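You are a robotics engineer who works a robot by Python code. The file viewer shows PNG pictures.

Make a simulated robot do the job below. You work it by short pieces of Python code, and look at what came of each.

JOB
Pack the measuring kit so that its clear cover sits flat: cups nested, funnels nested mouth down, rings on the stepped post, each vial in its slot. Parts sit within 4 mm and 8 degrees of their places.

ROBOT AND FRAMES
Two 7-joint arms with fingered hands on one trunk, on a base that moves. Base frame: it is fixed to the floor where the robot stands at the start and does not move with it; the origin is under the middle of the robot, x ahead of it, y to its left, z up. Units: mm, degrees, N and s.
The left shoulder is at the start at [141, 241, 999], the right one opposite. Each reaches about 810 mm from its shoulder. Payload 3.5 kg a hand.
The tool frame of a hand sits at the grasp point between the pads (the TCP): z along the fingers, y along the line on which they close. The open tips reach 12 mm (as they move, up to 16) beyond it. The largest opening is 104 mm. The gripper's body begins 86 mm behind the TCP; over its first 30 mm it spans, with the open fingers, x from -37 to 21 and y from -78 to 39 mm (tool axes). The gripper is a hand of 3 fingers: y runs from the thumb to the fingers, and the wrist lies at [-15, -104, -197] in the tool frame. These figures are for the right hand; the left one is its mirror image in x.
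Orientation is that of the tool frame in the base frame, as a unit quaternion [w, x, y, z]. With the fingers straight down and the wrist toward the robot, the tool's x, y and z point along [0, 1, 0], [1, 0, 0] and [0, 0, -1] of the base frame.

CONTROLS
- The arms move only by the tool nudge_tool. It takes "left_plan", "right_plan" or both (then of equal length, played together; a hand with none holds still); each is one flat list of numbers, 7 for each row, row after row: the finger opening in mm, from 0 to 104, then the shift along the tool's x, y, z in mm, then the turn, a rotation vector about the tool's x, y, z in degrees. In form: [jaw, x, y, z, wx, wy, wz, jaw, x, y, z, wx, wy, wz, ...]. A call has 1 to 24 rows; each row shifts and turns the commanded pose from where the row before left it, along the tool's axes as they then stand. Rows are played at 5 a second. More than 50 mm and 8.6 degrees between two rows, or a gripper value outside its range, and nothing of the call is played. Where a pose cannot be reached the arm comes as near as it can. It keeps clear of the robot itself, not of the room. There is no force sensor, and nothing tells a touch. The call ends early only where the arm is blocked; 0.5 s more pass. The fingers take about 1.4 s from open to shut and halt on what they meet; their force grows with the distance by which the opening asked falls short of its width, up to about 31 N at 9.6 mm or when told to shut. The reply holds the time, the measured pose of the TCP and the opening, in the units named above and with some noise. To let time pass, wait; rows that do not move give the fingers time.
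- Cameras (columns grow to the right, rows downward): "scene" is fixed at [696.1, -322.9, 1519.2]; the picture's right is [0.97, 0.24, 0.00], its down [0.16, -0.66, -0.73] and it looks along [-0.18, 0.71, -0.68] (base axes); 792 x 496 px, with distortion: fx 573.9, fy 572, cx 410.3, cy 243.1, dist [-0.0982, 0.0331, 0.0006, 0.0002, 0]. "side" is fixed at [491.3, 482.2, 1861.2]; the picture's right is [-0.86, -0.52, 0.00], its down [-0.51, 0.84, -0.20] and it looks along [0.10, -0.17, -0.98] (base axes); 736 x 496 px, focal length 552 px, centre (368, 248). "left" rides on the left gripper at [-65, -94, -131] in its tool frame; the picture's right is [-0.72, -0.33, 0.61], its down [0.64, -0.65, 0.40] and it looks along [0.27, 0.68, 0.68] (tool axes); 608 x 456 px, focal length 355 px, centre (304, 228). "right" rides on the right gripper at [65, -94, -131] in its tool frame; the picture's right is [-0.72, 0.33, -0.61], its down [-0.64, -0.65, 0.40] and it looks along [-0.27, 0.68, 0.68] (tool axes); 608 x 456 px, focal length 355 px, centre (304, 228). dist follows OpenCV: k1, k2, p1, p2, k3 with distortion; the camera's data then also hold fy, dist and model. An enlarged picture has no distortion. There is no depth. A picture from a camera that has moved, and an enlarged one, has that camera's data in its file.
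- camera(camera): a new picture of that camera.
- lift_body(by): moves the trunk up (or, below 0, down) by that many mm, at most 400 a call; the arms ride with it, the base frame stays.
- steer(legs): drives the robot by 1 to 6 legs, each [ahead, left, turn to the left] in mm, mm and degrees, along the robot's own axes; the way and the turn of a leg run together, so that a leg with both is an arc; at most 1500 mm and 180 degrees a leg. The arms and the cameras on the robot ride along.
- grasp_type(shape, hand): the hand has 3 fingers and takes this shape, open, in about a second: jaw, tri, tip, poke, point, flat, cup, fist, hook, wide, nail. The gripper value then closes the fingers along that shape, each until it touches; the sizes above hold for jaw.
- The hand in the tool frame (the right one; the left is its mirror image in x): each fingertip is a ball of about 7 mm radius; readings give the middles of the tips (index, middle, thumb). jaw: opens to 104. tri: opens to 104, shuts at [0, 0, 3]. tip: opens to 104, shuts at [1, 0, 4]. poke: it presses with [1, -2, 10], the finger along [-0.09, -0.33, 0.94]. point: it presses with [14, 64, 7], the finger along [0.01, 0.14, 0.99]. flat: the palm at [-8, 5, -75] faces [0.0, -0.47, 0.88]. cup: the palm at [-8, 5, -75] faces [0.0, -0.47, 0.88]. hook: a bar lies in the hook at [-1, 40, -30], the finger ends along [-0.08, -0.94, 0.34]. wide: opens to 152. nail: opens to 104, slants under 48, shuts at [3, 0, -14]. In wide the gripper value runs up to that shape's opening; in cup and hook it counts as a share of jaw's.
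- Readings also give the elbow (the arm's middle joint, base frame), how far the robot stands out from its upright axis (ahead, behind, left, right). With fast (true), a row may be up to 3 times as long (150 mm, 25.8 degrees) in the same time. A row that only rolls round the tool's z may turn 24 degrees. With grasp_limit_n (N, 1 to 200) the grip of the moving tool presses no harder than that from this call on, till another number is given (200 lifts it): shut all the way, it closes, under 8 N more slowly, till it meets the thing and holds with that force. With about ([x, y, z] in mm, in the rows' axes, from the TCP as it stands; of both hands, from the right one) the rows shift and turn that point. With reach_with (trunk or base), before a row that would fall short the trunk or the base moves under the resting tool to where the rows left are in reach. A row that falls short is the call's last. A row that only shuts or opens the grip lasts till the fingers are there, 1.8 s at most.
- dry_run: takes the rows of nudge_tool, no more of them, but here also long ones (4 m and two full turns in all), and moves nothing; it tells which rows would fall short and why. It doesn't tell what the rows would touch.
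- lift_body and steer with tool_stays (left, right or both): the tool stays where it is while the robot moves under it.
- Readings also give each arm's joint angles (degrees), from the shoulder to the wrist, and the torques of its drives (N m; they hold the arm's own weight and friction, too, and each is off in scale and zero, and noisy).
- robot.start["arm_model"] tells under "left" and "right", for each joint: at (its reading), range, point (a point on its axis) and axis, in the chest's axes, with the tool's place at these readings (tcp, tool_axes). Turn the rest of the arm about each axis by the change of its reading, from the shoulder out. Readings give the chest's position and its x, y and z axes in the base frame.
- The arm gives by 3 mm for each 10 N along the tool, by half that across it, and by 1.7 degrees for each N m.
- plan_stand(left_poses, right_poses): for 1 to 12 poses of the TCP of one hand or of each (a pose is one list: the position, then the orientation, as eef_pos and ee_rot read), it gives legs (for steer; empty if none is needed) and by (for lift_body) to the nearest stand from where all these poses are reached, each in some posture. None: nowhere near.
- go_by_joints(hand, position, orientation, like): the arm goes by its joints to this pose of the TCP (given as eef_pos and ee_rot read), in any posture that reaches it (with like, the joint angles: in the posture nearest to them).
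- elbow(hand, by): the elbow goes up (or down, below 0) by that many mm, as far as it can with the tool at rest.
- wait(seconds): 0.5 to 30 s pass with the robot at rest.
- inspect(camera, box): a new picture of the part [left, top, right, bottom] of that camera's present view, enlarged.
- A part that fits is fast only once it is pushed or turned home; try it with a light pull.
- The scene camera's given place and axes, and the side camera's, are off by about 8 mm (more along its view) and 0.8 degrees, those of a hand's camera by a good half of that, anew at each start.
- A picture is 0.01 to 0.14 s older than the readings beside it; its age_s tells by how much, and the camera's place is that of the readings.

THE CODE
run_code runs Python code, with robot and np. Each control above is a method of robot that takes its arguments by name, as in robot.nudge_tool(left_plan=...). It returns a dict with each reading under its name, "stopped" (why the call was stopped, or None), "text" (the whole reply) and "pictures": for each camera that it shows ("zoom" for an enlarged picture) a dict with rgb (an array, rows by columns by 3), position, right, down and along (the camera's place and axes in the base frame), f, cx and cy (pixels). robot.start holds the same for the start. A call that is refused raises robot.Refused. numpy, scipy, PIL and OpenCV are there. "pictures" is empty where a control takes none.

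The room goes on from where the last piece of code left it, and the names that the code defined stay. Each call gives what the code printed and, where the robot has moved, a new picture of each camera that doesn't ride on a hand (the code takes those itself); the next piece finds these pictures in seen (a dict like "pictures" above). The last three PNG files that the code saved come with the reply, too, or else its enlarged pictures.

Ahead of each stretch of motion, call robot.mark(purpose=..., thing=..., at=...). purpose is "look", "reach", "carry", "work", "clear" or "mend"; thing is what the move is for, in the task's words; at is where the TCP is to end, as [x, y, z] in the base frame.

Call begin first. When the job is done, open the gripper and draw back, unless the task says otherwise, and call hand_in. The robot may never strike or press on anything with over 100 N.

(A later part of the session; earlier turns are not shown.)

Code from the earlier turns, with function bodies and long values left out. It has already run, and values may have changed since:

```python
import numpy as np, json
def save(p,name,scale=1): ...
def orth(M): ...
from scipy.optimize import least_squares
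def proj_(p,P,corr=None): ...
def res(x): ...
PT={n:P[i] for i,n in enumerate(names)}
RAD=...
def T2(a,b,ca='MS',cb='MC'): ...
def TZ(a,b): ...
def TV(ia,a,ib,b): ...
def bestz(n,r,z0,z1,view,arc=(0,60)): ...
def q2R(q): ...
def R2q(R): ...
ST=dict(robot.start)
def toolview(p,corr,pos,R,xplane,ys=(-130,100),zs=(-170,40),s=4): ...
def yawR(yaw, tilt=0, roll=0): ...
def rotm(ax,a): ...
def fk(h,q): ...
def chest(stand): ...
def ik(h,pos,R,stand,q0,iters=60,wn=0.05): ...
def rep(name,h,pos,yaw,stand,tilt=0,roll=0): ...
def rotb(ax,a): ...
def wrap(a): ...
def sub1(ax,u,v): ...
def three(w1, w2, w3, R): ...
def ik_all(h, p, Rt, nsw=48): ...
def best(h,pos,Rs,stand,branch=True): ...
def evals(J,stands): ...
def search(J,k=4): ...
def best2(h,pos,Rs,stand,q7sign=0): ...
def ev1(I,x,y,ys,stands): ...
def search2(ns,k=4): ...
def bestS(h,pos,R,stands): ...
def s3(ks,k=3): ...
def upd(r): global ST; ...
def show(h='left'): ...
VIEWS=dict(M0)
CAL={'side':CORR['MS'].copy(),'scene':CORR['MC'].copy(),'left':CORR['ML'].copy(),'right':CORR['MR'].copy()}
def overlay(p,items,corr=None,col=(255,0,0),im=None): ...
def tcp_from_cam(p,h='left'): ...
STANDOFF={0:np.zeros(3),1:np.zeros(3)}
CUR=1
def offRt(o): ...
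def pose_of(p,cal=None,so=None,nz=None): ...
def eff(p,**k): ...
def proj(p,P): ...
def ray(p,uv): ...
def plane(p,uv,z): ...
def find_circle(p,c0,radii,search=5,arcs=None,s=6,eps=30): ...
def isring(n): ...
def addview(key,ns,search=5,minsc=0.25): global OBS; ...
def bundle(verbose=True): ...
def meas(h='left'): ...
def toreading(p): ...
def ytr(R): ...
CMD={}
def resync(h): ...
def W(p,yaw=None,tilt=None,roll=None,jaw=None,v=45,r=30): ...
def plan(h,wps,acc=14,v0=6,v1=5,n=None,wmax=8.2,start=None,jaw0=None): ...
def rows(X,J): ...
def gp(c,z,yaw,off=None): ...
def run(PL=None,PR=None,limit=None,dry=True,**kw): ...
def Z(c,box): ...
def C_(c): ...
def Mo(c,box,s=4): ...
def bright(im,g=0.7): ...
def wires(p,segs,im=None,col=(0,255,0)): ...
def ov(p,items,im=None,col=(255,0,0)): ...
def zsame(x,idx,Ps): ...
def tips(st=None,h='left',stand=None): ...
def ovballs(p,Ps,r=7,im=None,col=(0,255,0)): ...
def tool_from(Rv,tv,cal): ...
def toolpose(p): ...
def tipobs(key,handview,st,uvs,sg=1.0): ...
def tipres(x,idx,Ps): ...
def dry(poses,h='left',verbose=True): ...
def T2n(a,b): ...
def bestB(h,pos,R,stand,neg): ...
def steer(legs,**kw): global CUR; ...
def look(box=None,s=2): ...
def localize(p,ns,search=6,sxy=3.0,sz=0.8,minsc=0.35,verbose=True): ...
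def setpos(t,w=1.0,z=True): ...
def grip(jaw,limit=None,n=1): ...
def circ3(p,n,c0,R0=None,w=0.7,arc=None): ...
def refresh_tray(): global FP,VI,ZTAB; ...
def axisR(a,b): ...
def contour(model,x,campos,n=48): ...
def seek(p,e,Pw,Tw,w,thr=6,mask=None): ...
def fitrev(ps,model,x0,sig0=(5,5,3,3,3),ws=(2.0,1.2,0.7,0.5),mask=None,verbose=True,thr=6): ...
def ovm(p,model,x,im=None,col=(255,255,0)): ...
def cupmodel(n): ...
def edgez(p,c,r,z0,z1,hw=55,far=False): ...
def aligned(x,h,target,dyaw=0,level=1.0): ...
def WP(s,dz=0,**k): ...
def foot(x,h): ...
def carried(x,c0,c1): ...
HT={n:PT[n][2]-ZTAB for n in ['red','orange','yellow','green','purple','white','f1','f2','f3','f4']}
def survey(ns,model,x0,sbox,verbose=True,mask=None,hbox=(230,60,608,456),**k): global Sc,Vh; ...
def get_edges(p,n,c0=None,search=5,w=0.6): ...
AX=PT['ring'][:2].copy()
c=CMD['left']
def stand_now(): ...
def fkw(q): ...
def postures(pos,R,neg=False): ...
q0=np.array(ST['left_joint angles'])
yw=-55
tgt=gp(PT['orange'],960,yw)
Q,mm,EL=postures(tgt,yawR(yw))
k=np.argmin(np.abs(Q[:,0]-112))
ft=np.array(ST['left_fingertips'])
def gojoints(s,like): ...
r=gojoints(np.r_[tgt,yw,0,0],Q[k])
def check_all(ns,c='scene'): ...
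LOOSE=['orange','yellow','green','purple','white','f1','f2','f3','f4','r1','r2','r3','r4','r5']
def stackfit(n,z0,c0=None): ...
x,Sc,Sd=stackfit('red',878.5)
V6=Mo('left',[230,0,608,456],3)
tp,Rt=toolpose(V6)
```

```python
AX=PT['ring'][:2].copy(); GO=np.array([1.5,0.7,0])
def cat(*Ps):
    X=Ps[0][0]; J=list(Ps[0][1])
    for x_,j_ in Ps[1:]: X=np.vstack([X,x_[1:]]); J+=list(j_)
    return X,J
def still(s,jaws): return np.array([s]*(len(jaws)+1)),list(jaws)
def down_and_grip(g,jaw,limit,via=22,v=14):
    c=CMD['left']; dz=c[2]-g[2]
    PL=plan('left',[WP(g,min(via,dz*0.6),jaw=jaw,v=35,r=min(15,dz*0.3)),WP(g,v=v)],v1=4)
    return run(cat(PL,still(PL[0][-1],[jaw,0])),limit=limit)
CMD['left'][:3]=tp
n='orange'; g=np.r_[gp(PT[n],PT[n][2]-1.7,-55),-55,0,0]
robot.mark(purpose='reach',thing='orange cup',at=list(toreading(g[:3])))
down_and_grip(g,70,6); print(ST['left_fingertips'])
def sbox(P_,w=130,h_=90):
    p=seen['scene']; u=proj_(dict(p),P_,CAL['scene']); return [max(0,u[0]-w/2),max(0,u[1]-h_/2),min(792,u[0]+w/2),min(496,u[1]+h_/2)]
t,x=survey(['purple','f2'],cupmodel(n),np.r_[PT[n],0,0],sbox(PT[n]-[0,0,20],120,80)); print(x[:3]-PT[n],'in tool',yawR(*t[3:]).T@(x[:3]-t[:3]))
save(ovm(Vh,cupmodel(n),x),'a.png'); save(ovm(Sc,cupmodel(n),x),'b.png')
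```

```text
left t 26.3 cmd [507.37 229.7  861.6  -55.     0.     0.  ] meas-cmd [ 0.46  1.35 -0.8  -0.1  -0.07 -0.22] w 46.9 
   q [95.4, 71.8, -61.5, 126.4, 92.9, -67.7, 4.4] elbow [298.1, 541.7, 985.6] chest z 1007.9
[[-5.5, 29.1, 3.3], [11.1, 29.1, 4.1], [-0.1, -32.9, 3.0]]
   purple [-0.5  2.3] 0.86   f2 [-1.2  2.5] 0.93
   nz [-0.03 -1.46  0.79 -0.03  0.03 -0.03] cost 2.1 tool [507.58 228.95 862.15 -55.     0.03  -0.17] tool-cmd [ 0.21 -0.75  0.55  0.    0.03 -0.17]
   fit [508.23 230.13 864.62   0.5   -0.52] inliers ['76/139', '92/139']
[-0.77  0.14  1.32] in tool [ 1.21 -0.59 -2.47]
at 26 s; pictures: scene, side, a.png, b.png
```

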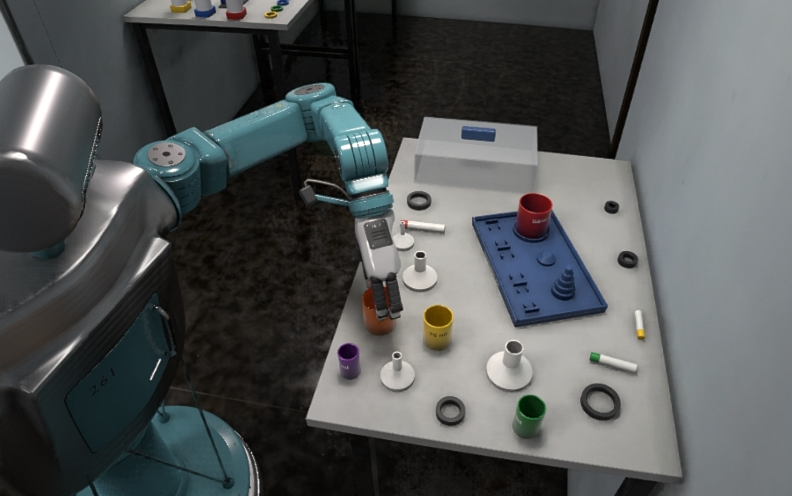

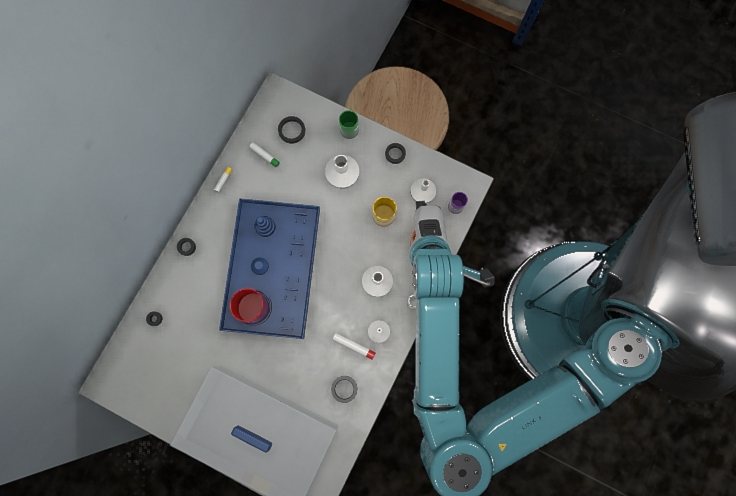

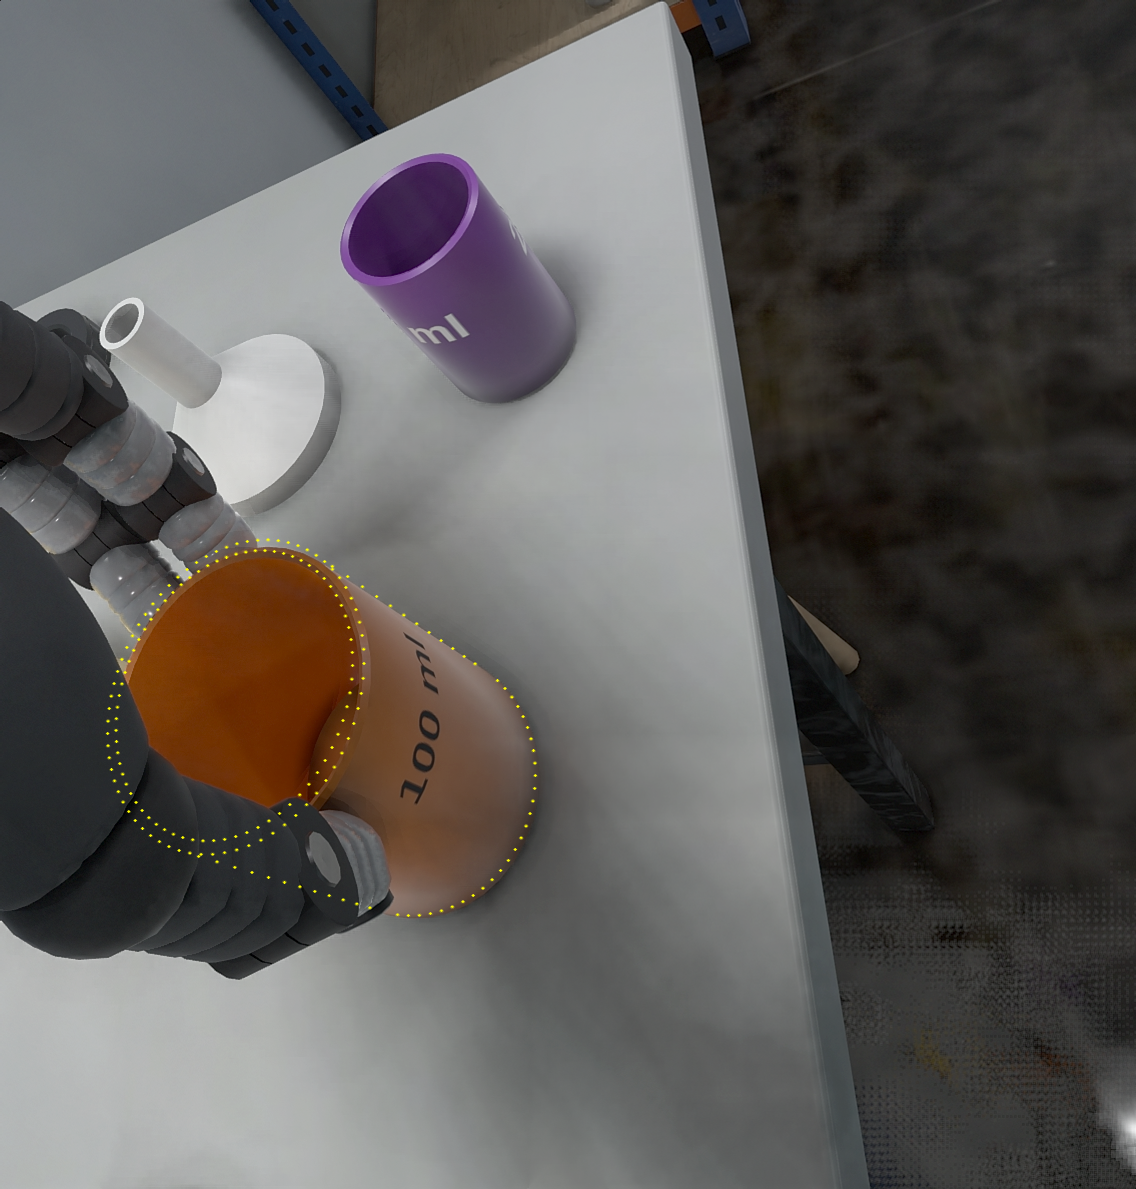

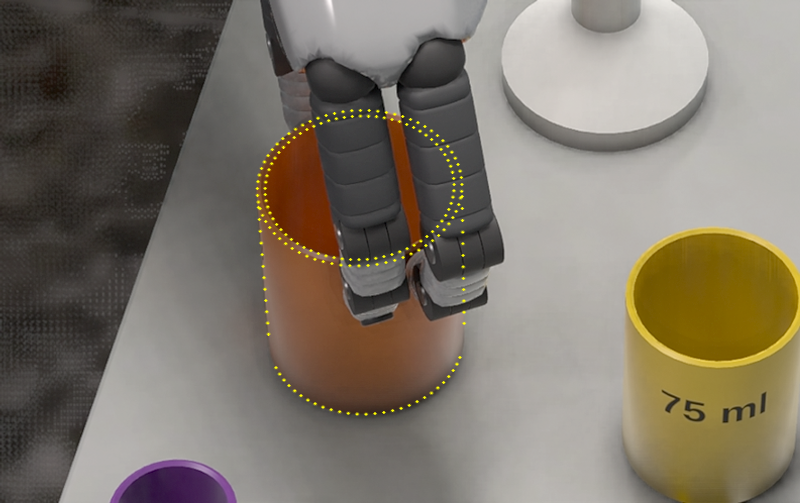

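```python
def score(ps,model,x,mask=None):
    tot=0
    for p in ps:
        e=eff(p); Pw,Tw,ids=contour(model,x,e['position']); m=seek(p,e,Pw,Tw,0.45,mask=mask)
        d=(((proj_(e,Pw)-m[0])*m[1]).sum(1)/m[2])[m[3]]; tot+=np.exp(-0.5*(d/0.22)**2).sum()
    return tot
def fitbest(ps,model,x0,spread=1.4,sig0=(5,5,3,3,3),mask=None,tilts=True):
    x0=np.array(x0,float); starts=[x0]+[x0+spread*np.r_[d,0,0] for d in np.vstack([np.eye(3),-np.eye(3)])]
    R_=[]
    for i,s in enumerate(starts):
        x=fitrev(ps,model,s,sig0,ws=(1.6,0.9,0.6,0.45) if i==0 else (0.9,0.7,0.5,0.45),mask=mask,verbose=False); R_.append((score(ps,model,x,mask),x))
    R_.sort(key=lambda a:-a[0]); x=fitrev(ps,model,R_[0][1],sig0,ws=(0.8,0.5,0.45),mask=mask); print('   scores',[round(r[0]) for r in R_]); return x
def survey(ns,model,x0,sb,mask=None,hbox=(230,60,608,456),search=3,**k):
    global Vh,Sc
    Vh=Mo('left',list(hbox),3); t=localize(Vh,ns,search=search,minsc=0.3,sxy=2.0); Sc=Mo('scene',sb,6)
    x0=x0(t) if callable(x0) else x0
    x=fitbest([Vh,Sc],model,x0,mask=mask,**k); return t,x
x=fitbest([Vh,Sc],cupmodel(n),np.r_[PT[n],0,0]); print(x[:3]-PT[n],'in tool',yawR(*t[3:]).T@(x[:3]-t[:3]))
def carry(x,t,h,target,yaw,clear,vlift=25):
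    """lift straight, swing over, come down to the target foot position"""
    CMD['left'][:3]=t[:3]; c0=CMD['left'].copy(); g=aligned(x,h,target,dyaw=yaw-c0[3]); f0=foot(x,h)[2]
    up=c0.copy(); up[2]+=clear-f0; over=g.copy(); over[2]+=clear-target[2]
    run(plan('left',[WP(up,v=vlift,r=min(35,(clear-f0)*0.45)),WP(over,v=45,r=25),WP(g,v=10)],v1=3))
    return lambda t_: carried(x,t,t_)
robot.mark(purpose='carry',thing='orange cup into the red cup',at=list(toreading([*AX,891])))
h=HT[n]; xf=carry(x,t,h,[*AX,884],10,897)
SB=[470,140,600,260]
t,x=survey(['conetop','r2'],cupmodel(n),xf,SB); print('foot',foot(x,h),'off',foot(x,h)[:2]-AX,'in tool',yawR(*t[3:]).T@(x[:3]-t[:3]))
def rimm(n): return [('c',0,RAD[n][0],'all'),('c',0,RAD[n][1],'all')]
def both(model,x,m2=None,x2=None):
    for p,f in((Vh,'a.png'),(Sc,'b.png')):
        im=ovm(p,model,x)
        if m2: im=ovm(p,m2,x2,im,(0,255,0))
        save(im,f)
both(cupmodel(n),x,rimm('red'),PT['red_in'])
```

```text
fit [508.69 230.58 862.12  -0.36   0.7 ] inliers ['93/139', '67/139']
   scores [143, 129, 129, 125, 124, 118, 111]
[-0.31  0.59 -1.18] in tool [ 1.85 -0.7   0.03]
left t 29.5 cmd [724.24 504.85 945.49  10.    -0.78   0.11] meas-cmd [-0.49  3.22 -0.99 -0.15 -0.11 -0.11] w 46.1 
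   q [114.3, 55.8, -63.7, 56.9, 67.1, -80.8, 11.8] elbow [365.1, 492.6, 1025.5] chest z 1006.0
   conetop [3.7 1.2] 0.83   r2 [4. 2.] 0.39
   nz [-2.93 -1.06 -0.98 -0.02 -0.06 -0.05] cost 7.4 tool [721.75 507.05 943.42   9.85  -0.79  -0.09] tool-cmd [-2.49  2.2  -2.07 -0.15 -0.01 -0.2 ]
   fit [720.22 508.13 946.1    0.95   0.13] inliers ['75/139', '133/139']
   scores [184, 181, 179, 142, 136, 103, 102]
foot [719.2  507.99 884.64] off [-4.03  1.44] in tool [ 1.32 -1.37 -2.66]
at 30 s; pictures: scene, side, a.png, b.png
```

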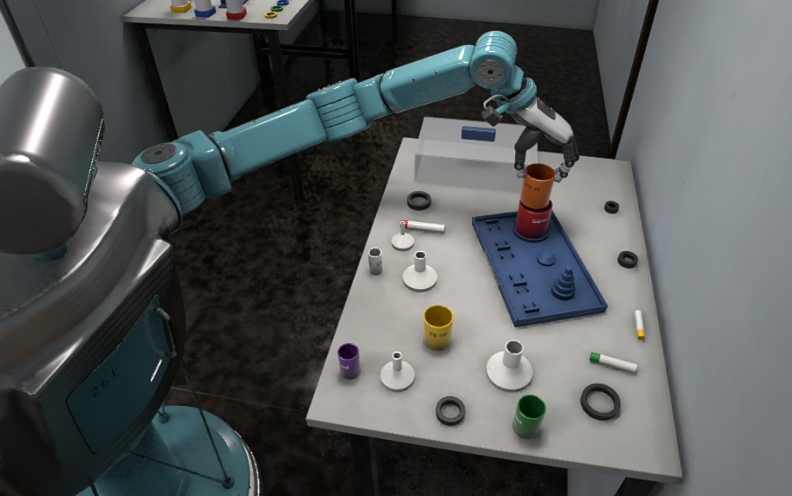

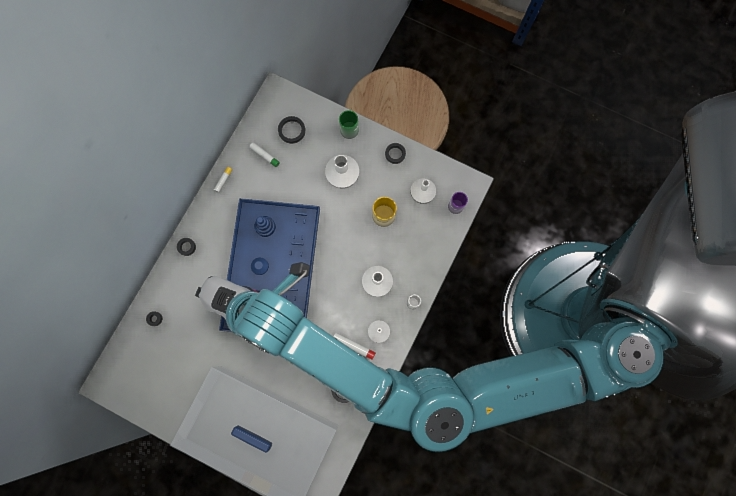

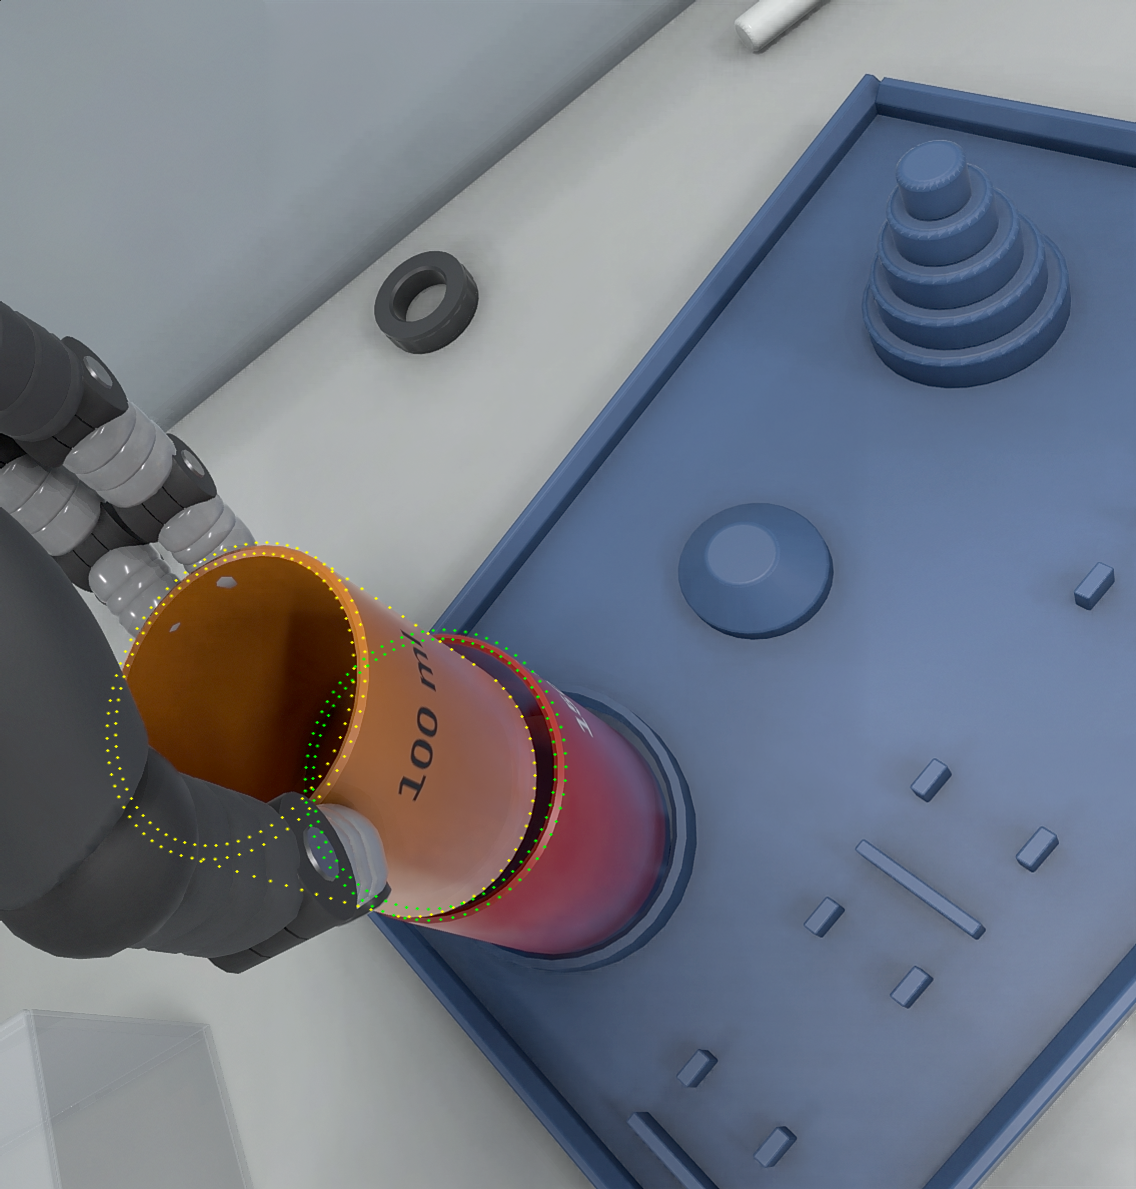

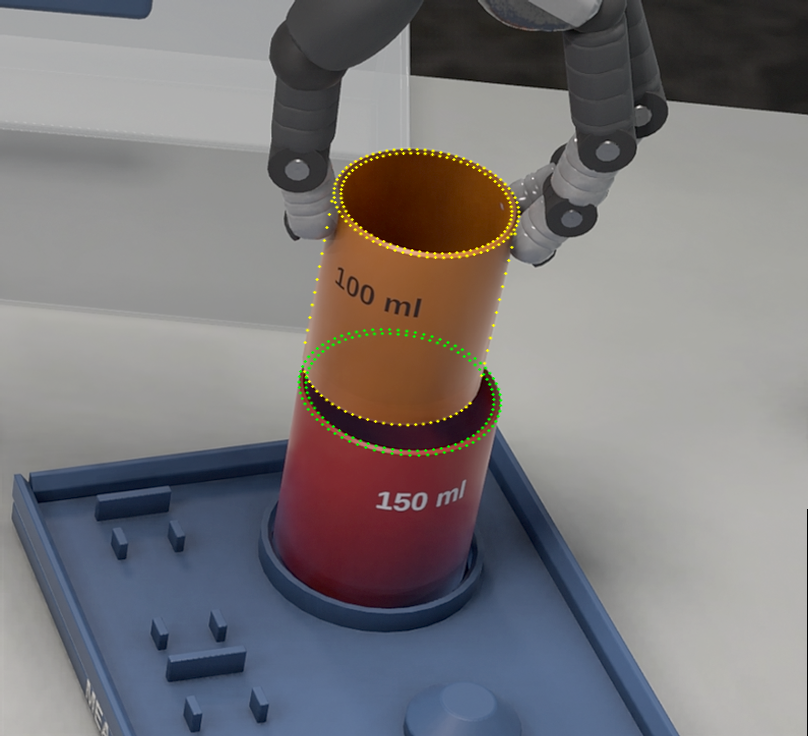

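```python
def staticm(n):
    if isring(n): return [('c',0,RAD[n][0],'near'),('c',0,RAD[n][1],'far')]
    return [('c',0,r,'all') for r in RAD[n]]
def jointfit(Vh,others,statics,model,x0,ws=(0.9,0.7,0.5,0.45),sig0=(5,5,3,3,3),verbose=True):
    x0=np.array(x0,float); v=np.r_[Vh.get('nz',np.zeros(6)),x0]; eo=[eff(p) for p in others]
    SM=[(staticm(n),np.r_[PT[n],0,0]) if isinstance(n,str) else n for n in statics]
    def cons(v):
        eh=eff(Vh,nz=v[:6]); out=[(Vh,eh,contour(m,xs,eh['position'])) for m,xs in SM]
        if model: out+=[(Vh,eh,contour(model,v[6:],eh['position']))]+[(p,e,contour(model,v[6:],e['position'])) for p,e in zip(others,eo)]
        return out
    for w in ws:
        ms=[seek(p,e,c[0],c[1],w) for p,e,c in cons(v)]; s0=max(0.12,w/4)
        def raw(v): return [(((proj_(e,c[0])-m[0])*m[1]).sum(1)/m[2])[m[3]] for (p,e,c),m in zip(cons(v),ms)]
        def res(v):
            d=np.concatenate(raw(v))/s0; return np.r_[np.sign(d)*np.sqrt(np.log1p(d*d))*0.5,v[:6]/[2.5,2.5,1.2,.1,.1,.1],(v[6:]-x0)/sig0]
        v=least_squares(res,v).x
    Vh['nz']=v[:6]; pos,R=toolpose(Vh); t=np.r_[pos,ytr(R)]; t[3]=CMD['left'][3]+wrap(t[3]-CMD['left'][3]); rr=raw(v)
    sc=sum(np.exp(-0.5*(d/0.22)**2).sum() for d in rr)
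    if verbose: print('   joint nz',v[:6],'x',v[6:],'inl',[f'{(np.abs(d)<0.3).sum()}/{len(m[3])}' for d,m in zip(rr,ms)],'score',round(sc),'\n   tool',t,'tool-cmd',t-CMD['left'],'in tool',R.T@(v[6:9]-pos))
    return t,v[6:],sc
def report(x,h,ax): f=foot(x,h); print('foot z',round(f[2],2),'foot off',f[:2]-ax,'top off',x[:2]-ax,'lean',x[3:])
t,x,_=jointfit(Vh,[Sc],['conetop','r2','red_in','ring'],cupmodel(n),x); report(x,h,AX)
t,x,_=jointfit(Vh,[Sc],['conetop','r2','red_in','ring'],cupmodel(n),x); report(x,h,AX)
both(cupmodel(n),x,rimm('red'),PT['red_in'])
```

```text
joint nz [-2.03 -0.95  0.01  0.18 -0.18 -0.17] x [720.24 508.29 945.99   0.87   0.07] inl ['48/48', '38/38', '53/96', '60/96', '96/139', '133/139'] score 396 
   tool [722.07 507.2  944.06   9.84  -1.04  -0.03] tool-cmd [-2.17  2.35 -1.43 -0.16 -0.26 -0.13] in tool [ 1.39 -1.65 -1.9 ]
foot z 884.53 foot off [-3.92  1.67] top off [-2.99  1.75] lean [0.87 0.07]
   joint nz [-2.03 -0.95  0.01  0.18 -0.18 -0.17] x [720.24 508.29 945.99   0.87   0.07] inl ['48/48', '38/38', '52/96', '59/96', '96/139', '133/139'] score 395 
   tool [722.06 507.2  944.06   9.84  -1.04  -0.03] tool-cmd [-2.18  2.35 -1.43 -0.16 -0.25 -0.13] in tool [ 1.39 -1.64 -1.9 ]
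foot z 884.53 foot off [-3.92  1.67] top off [-2.99  1.75] lean [0.87 0.07]
at 30 s; pictures: a.png, b.png
```

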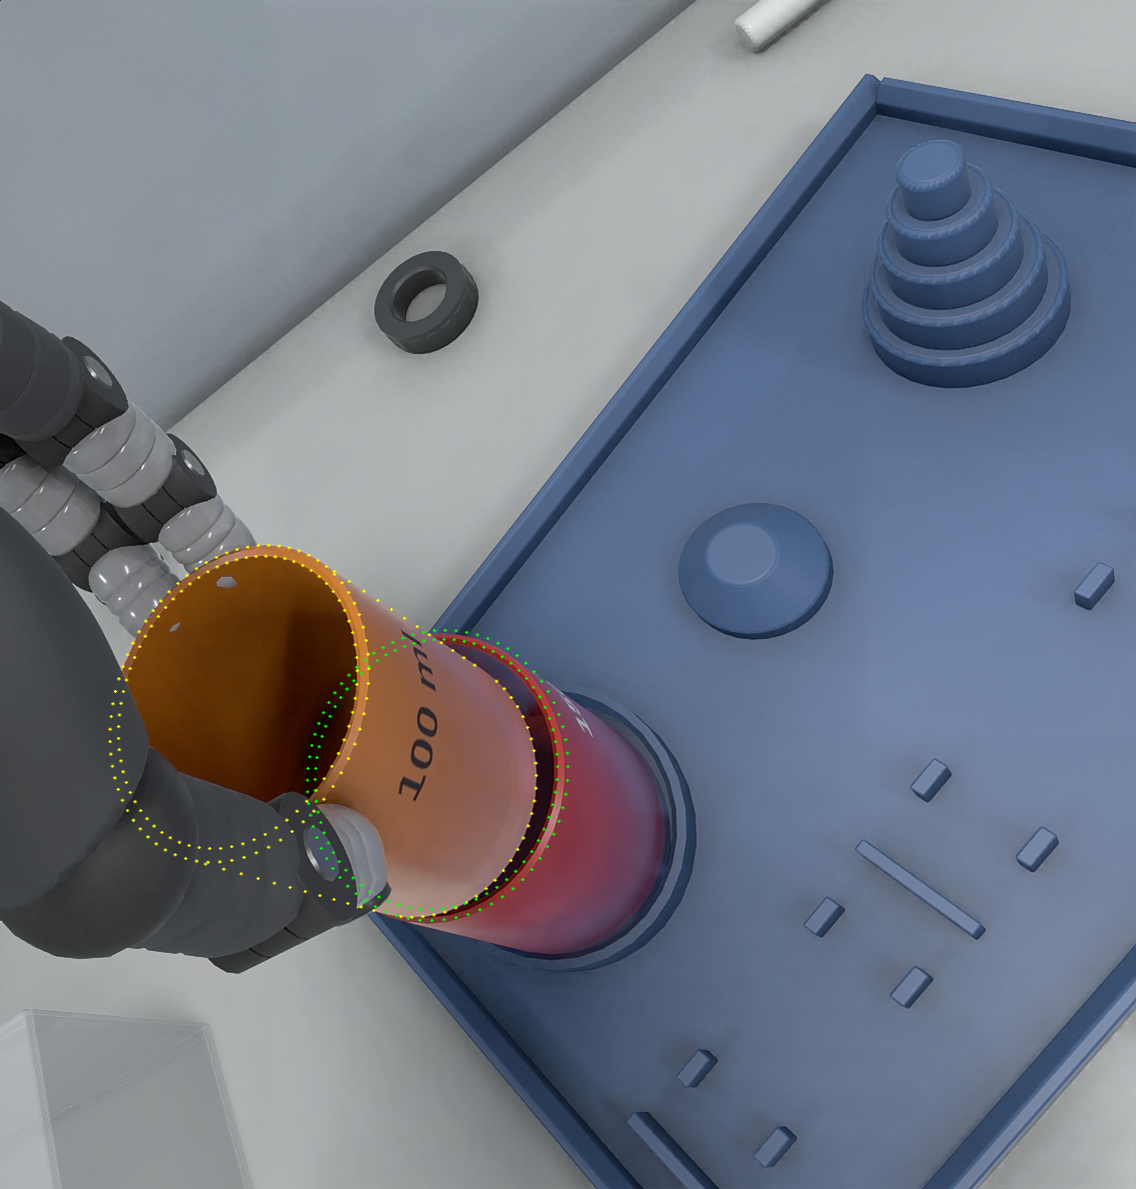

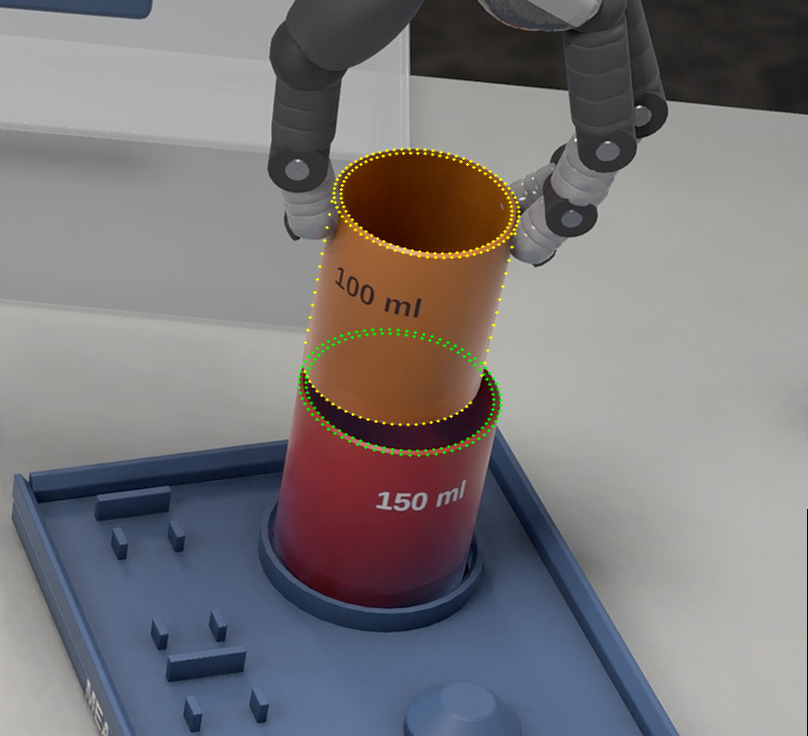

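```python
t,x,_=jointfit(Vh,[Sc],['conetop','r2','ring'],cupmodel(n),x); report(x,h,AX)
xr=fitbest([Vh,Sc,Sd],cupmodel('red')[:2]+[cupmodel('red')[3]],np.r_[PT['red_in'],0,0],spread=0.9,sig0=(3,3,3,.2,.2)); print(xr[:2]-AX,xr[2]-HT['red'])
im=ovm(Sd,rimm('red'),xr); im=ovm(Sd,rimm('ring'),PT['ring'],im,(0,255,0)); save(im[100:450,120:480],'a.png',3)
save(ovm(Vh,rimm('red'),xr)[560:1000,330:770],'b.png',2)
```

```text
joint nz [-2.03 -0.96  0.01  0.18 -0.18 -0.16] x [720.23 508.29 945.99   0.87   0.07] inl ['48/48', '37/38', '60/96', '96/139', '133/139'] score 350 
   tool [722.06 507.19 944.06   9.85  -1.04  -0.03] tool-cmd [-2.18  2.34 -1.43 -0.15 -0.26 -0.14] in tool [ 1.39 -1.64 -1.91]
foot z 884.53 foot off [-3.93  1.66] top off [-2.99  1.74] lean [0.87 0.07]
   fit [722.88 508.02 877.14  -0.03  -0.03] inliers ['91/120', '86/120', '119/120']
   scores [279, 277, 277, 195, 194, 189, 168]
[-0.35  1.47] 811.7372010970643
at 30 s; pictures: a.png, b.png
```

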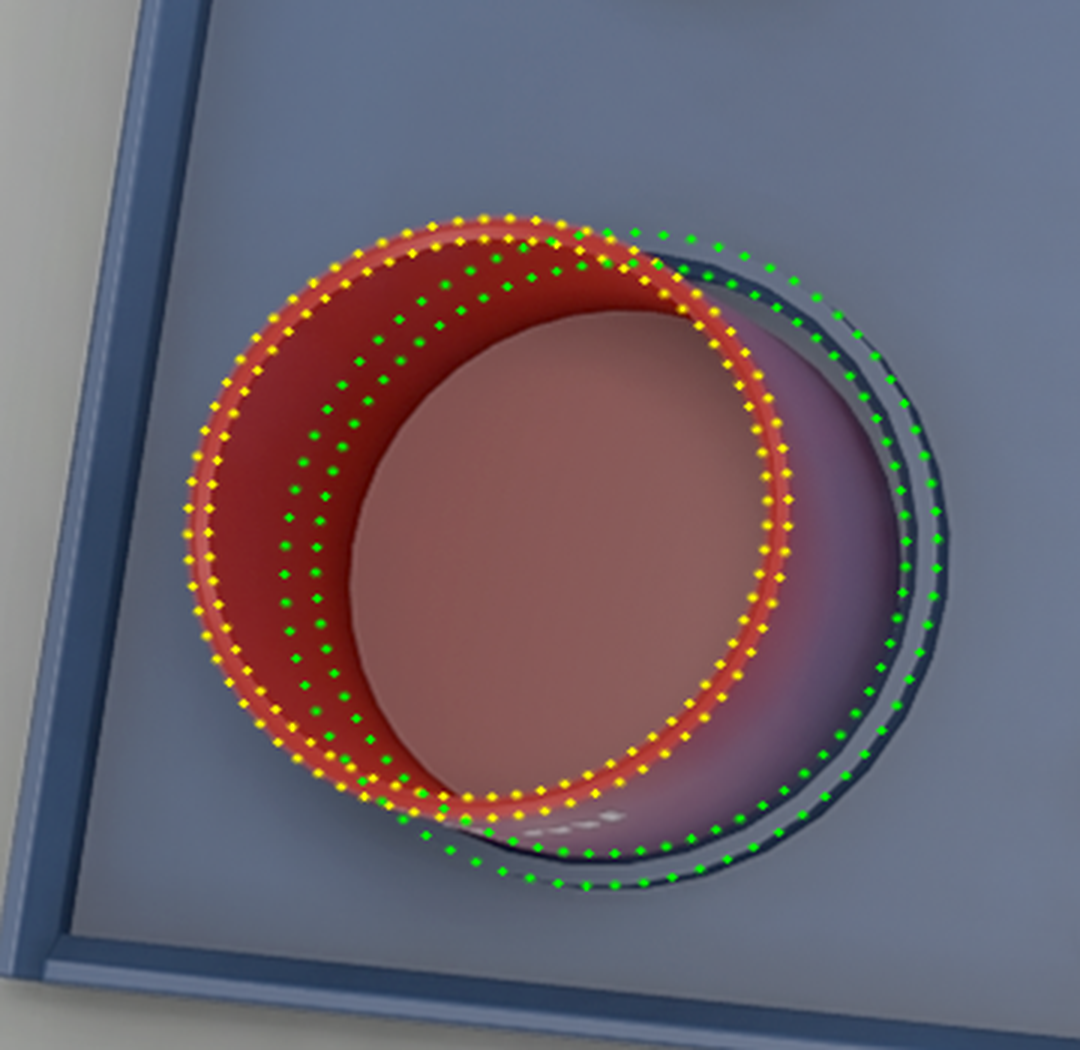

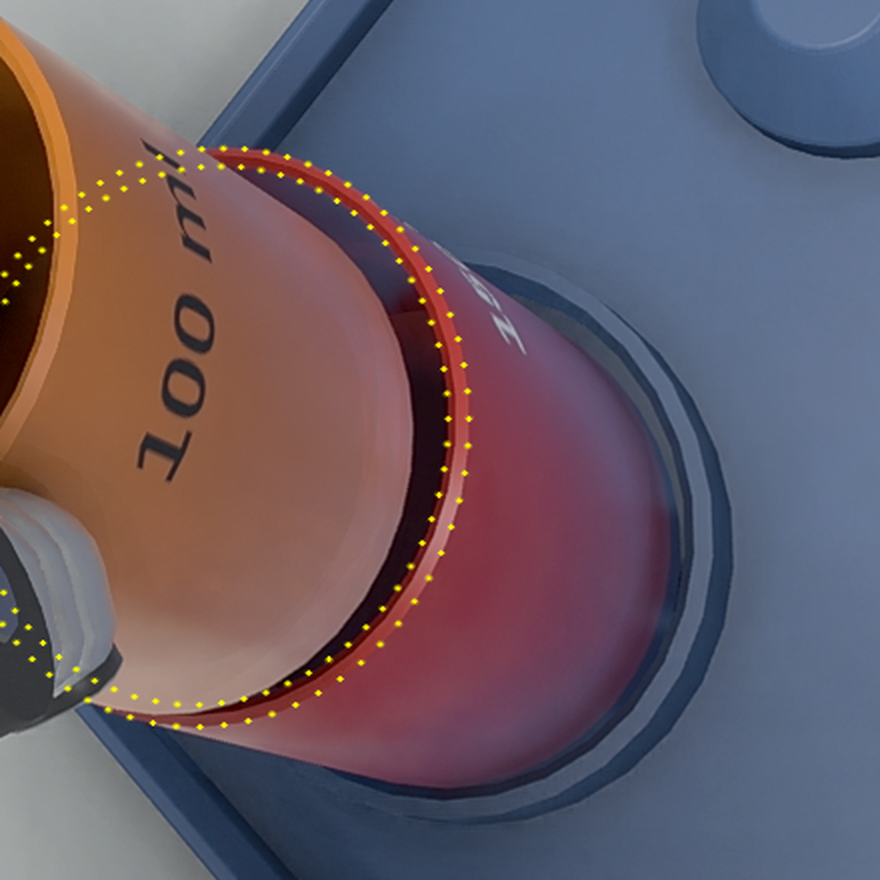

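```python
PT['red_in']=xr[:3].copy(); ZFL=811.7
def goal(outer):
    d=AX-PT[outer+'_in'][:2]; L=np.linalg.norm(d); return PT[outer+'_in'][:2]+d*min(1,0.45/max(L,1e-6))
def survey2(statics,model,xf,sb,loc=('conetop','r2'),hbox=(230,60,608,456),search=4):
    global Vh,Sc
    Vh=Mo('left',list(hbox),3); t=localize(Vh,list(loc),search=search,minsc=0.3,sxy=2.5,verbose=False); t[3]=CMD['left'][3]+wrap(t[3]-CMD['left'][3]); Sc=Mo('scene',sb,6)
    t,_,_=jointfit(Vh,[],statics,None,np.zeros(5),verbose=False)
    x=fitbest([Vh,Sc],model,xf(t))
    return jointfit(Vh,[Sc],statics,model,x)[:2]
def follow(x,t): return lambda t_: carried(x,t,t_)
G=goal('red'); CMD['left'][:3]=t[:3]
g=aligned(x,h,[*G,880.5]); run(plan('left',[WP(g,v=3)],v0=2,v1=2))
STAT=['conetop','r2','red_in','ring']
t,x=survey2(STAT,cupmodel(n),follow(x,t),SB); report(x,h,G)
```

```text
left t 30.3 cmd [724.84 506.49 940.06  10.     0.09   0.03] meas-cmd [ 1.51 -0.02  0.14 -0.06 -0.09 -0.03] w 46.1 
   q [113.3, 56.3, -63.6, 58.2, 66.8, -79.6, 12.7] elbow [366.0, 490.1, 1022.0] chest z 1006.0
   fit [723.2  506.45 942.77  -0.24  -0.08] inliers ['97/139', '130/139']
   scores [218, 217, 216, 211, 180, 174, 146]
   joint nz [-2.12 -1.48  0.58  0.01  0.03  0.08] x [723.19 506.43 942.77  -0.24  -0.09] inl ['48/48', '38/38', '66/96', '62/96', '97/139', '132/139'] score 416 
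   tool [725.03 505.31 940.94   9.87   0.06   0.05] tool-cmd [ 0.19 -1.17  0.88 -0.13 -0.03  0.02] in tool [ 1.42 -1.61 -1.84]
foot z 881.31 foot off [ 0.47 -1.06] top off [ 0.21 -1.15] lean [-0.24 -0.09]
at 30 s; pictures: scene, side, 300_zoom.png, 301_zoom.png, 302_zoom.png
```

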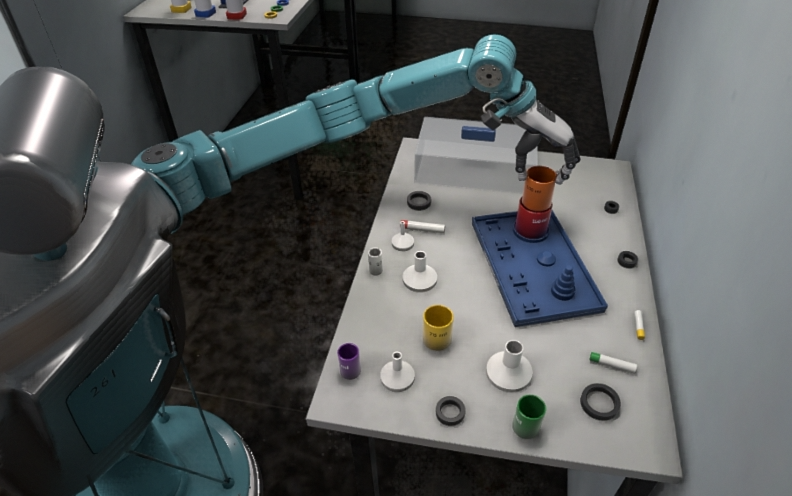

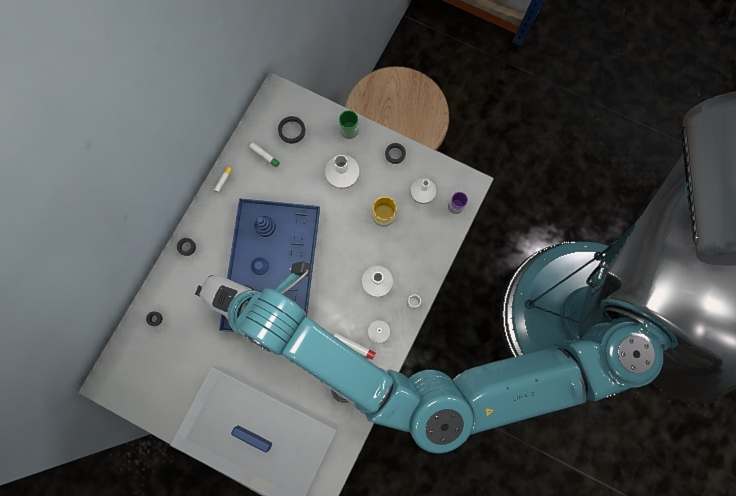

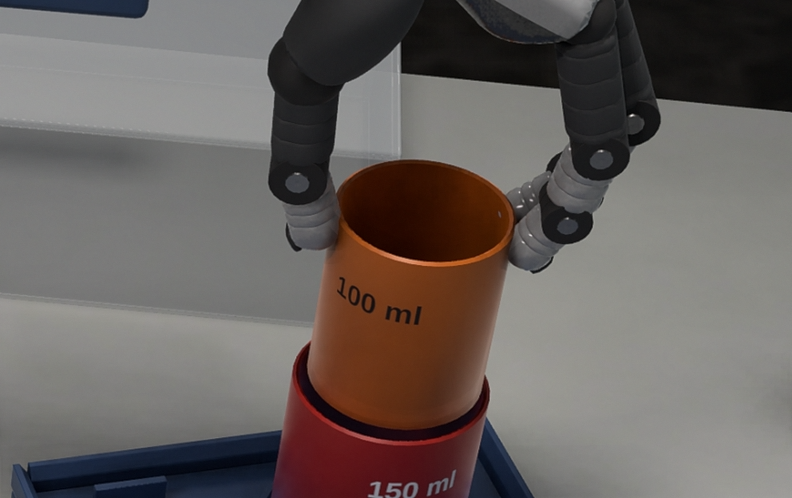

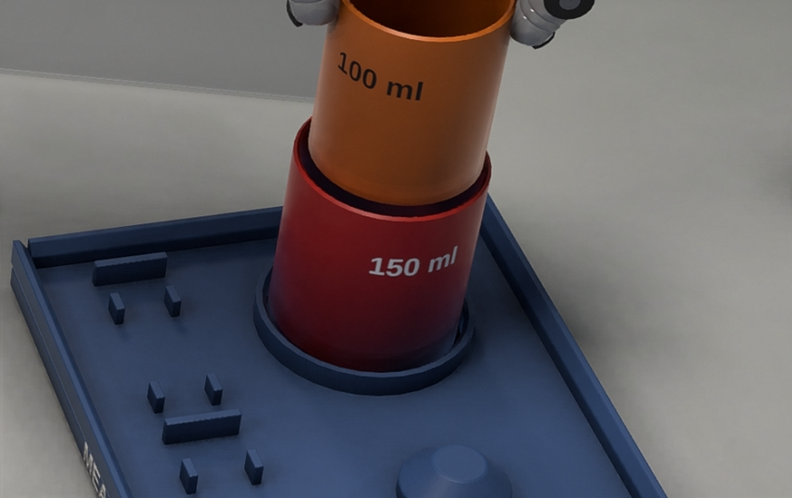

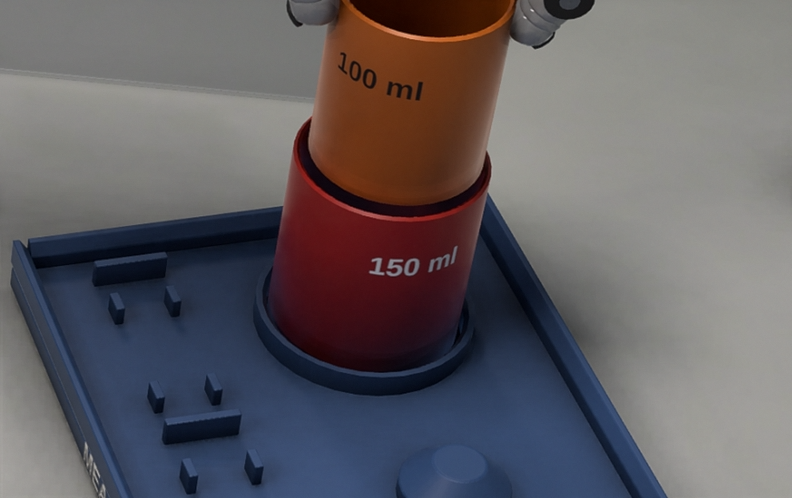

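```python
def insert(x,t,h,G,ztcp,first=2.0,v=14):
    CMD['left'][:3]=t[:3]; f=foot(x,h); g=aligned(x,h,[*G,f[2]],level=0); e=g.copy(); e[2]=ztcp
    PL=plan('left',[WP(g,-first,v=2.5,r=0.8),WP(g,-first-6,v=5,r=1),WP(e,v=v)],v0=1.5,v1=3,acc=8); print(np.round(PL[0][:,2],1)); return run(PL)
insert(x,t,h,G,890)
t,x=survey2(STAT,cupmodel(n)[:2],follow(x,t),SB); print('top off',x[:2]-G,'z',x[2])
both(cupmodel(n)[:2],x,rimm('red'),PT['red_in'])
```

```text
[940.9 939.  934.9 928.4 916.8 904.6 894.4 890. ]
left t 32.0 cmd [724.56 506.37 890.    10.     0.09   0.03] meas-cmd [ 2.59  0.09 -2.   -0.06 -0.01 -0.12] w 46.1 
   q [106.6, 59.6, -65.5, 63.2, 68.2, -72.9, 16.0] elbow [351.9, 503.2, 1004.3] chest z 1007.9
   fit [723.24 507.32 892.79  -0.32  -0.11] inliers ['66/96', '89/96']
   scores [150, 145, 130, 119, 112, 104, 104]
   joint nz [-1.08 -1.91  0.34  0.02 -0.08 -0.07] x [723.25 507.28 892.82  -0.33  -0.1 ] inl ['48/48', '38/38', '40/96', '55/96', '64/96', '90/96'] score 312 
   tool [725.1  506.16 890.99   9.84   0.13   0.13] tool-cmd [ 0.54 -0.21  0.99 -0.15  0.04  0.1 ] in tool [ 1.43 -1.62 -1.84]
top off [ 0.26 -0.3 ] z 892.8249404683385
at 32 s; pictures: scene, side, a.png, b.png
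```

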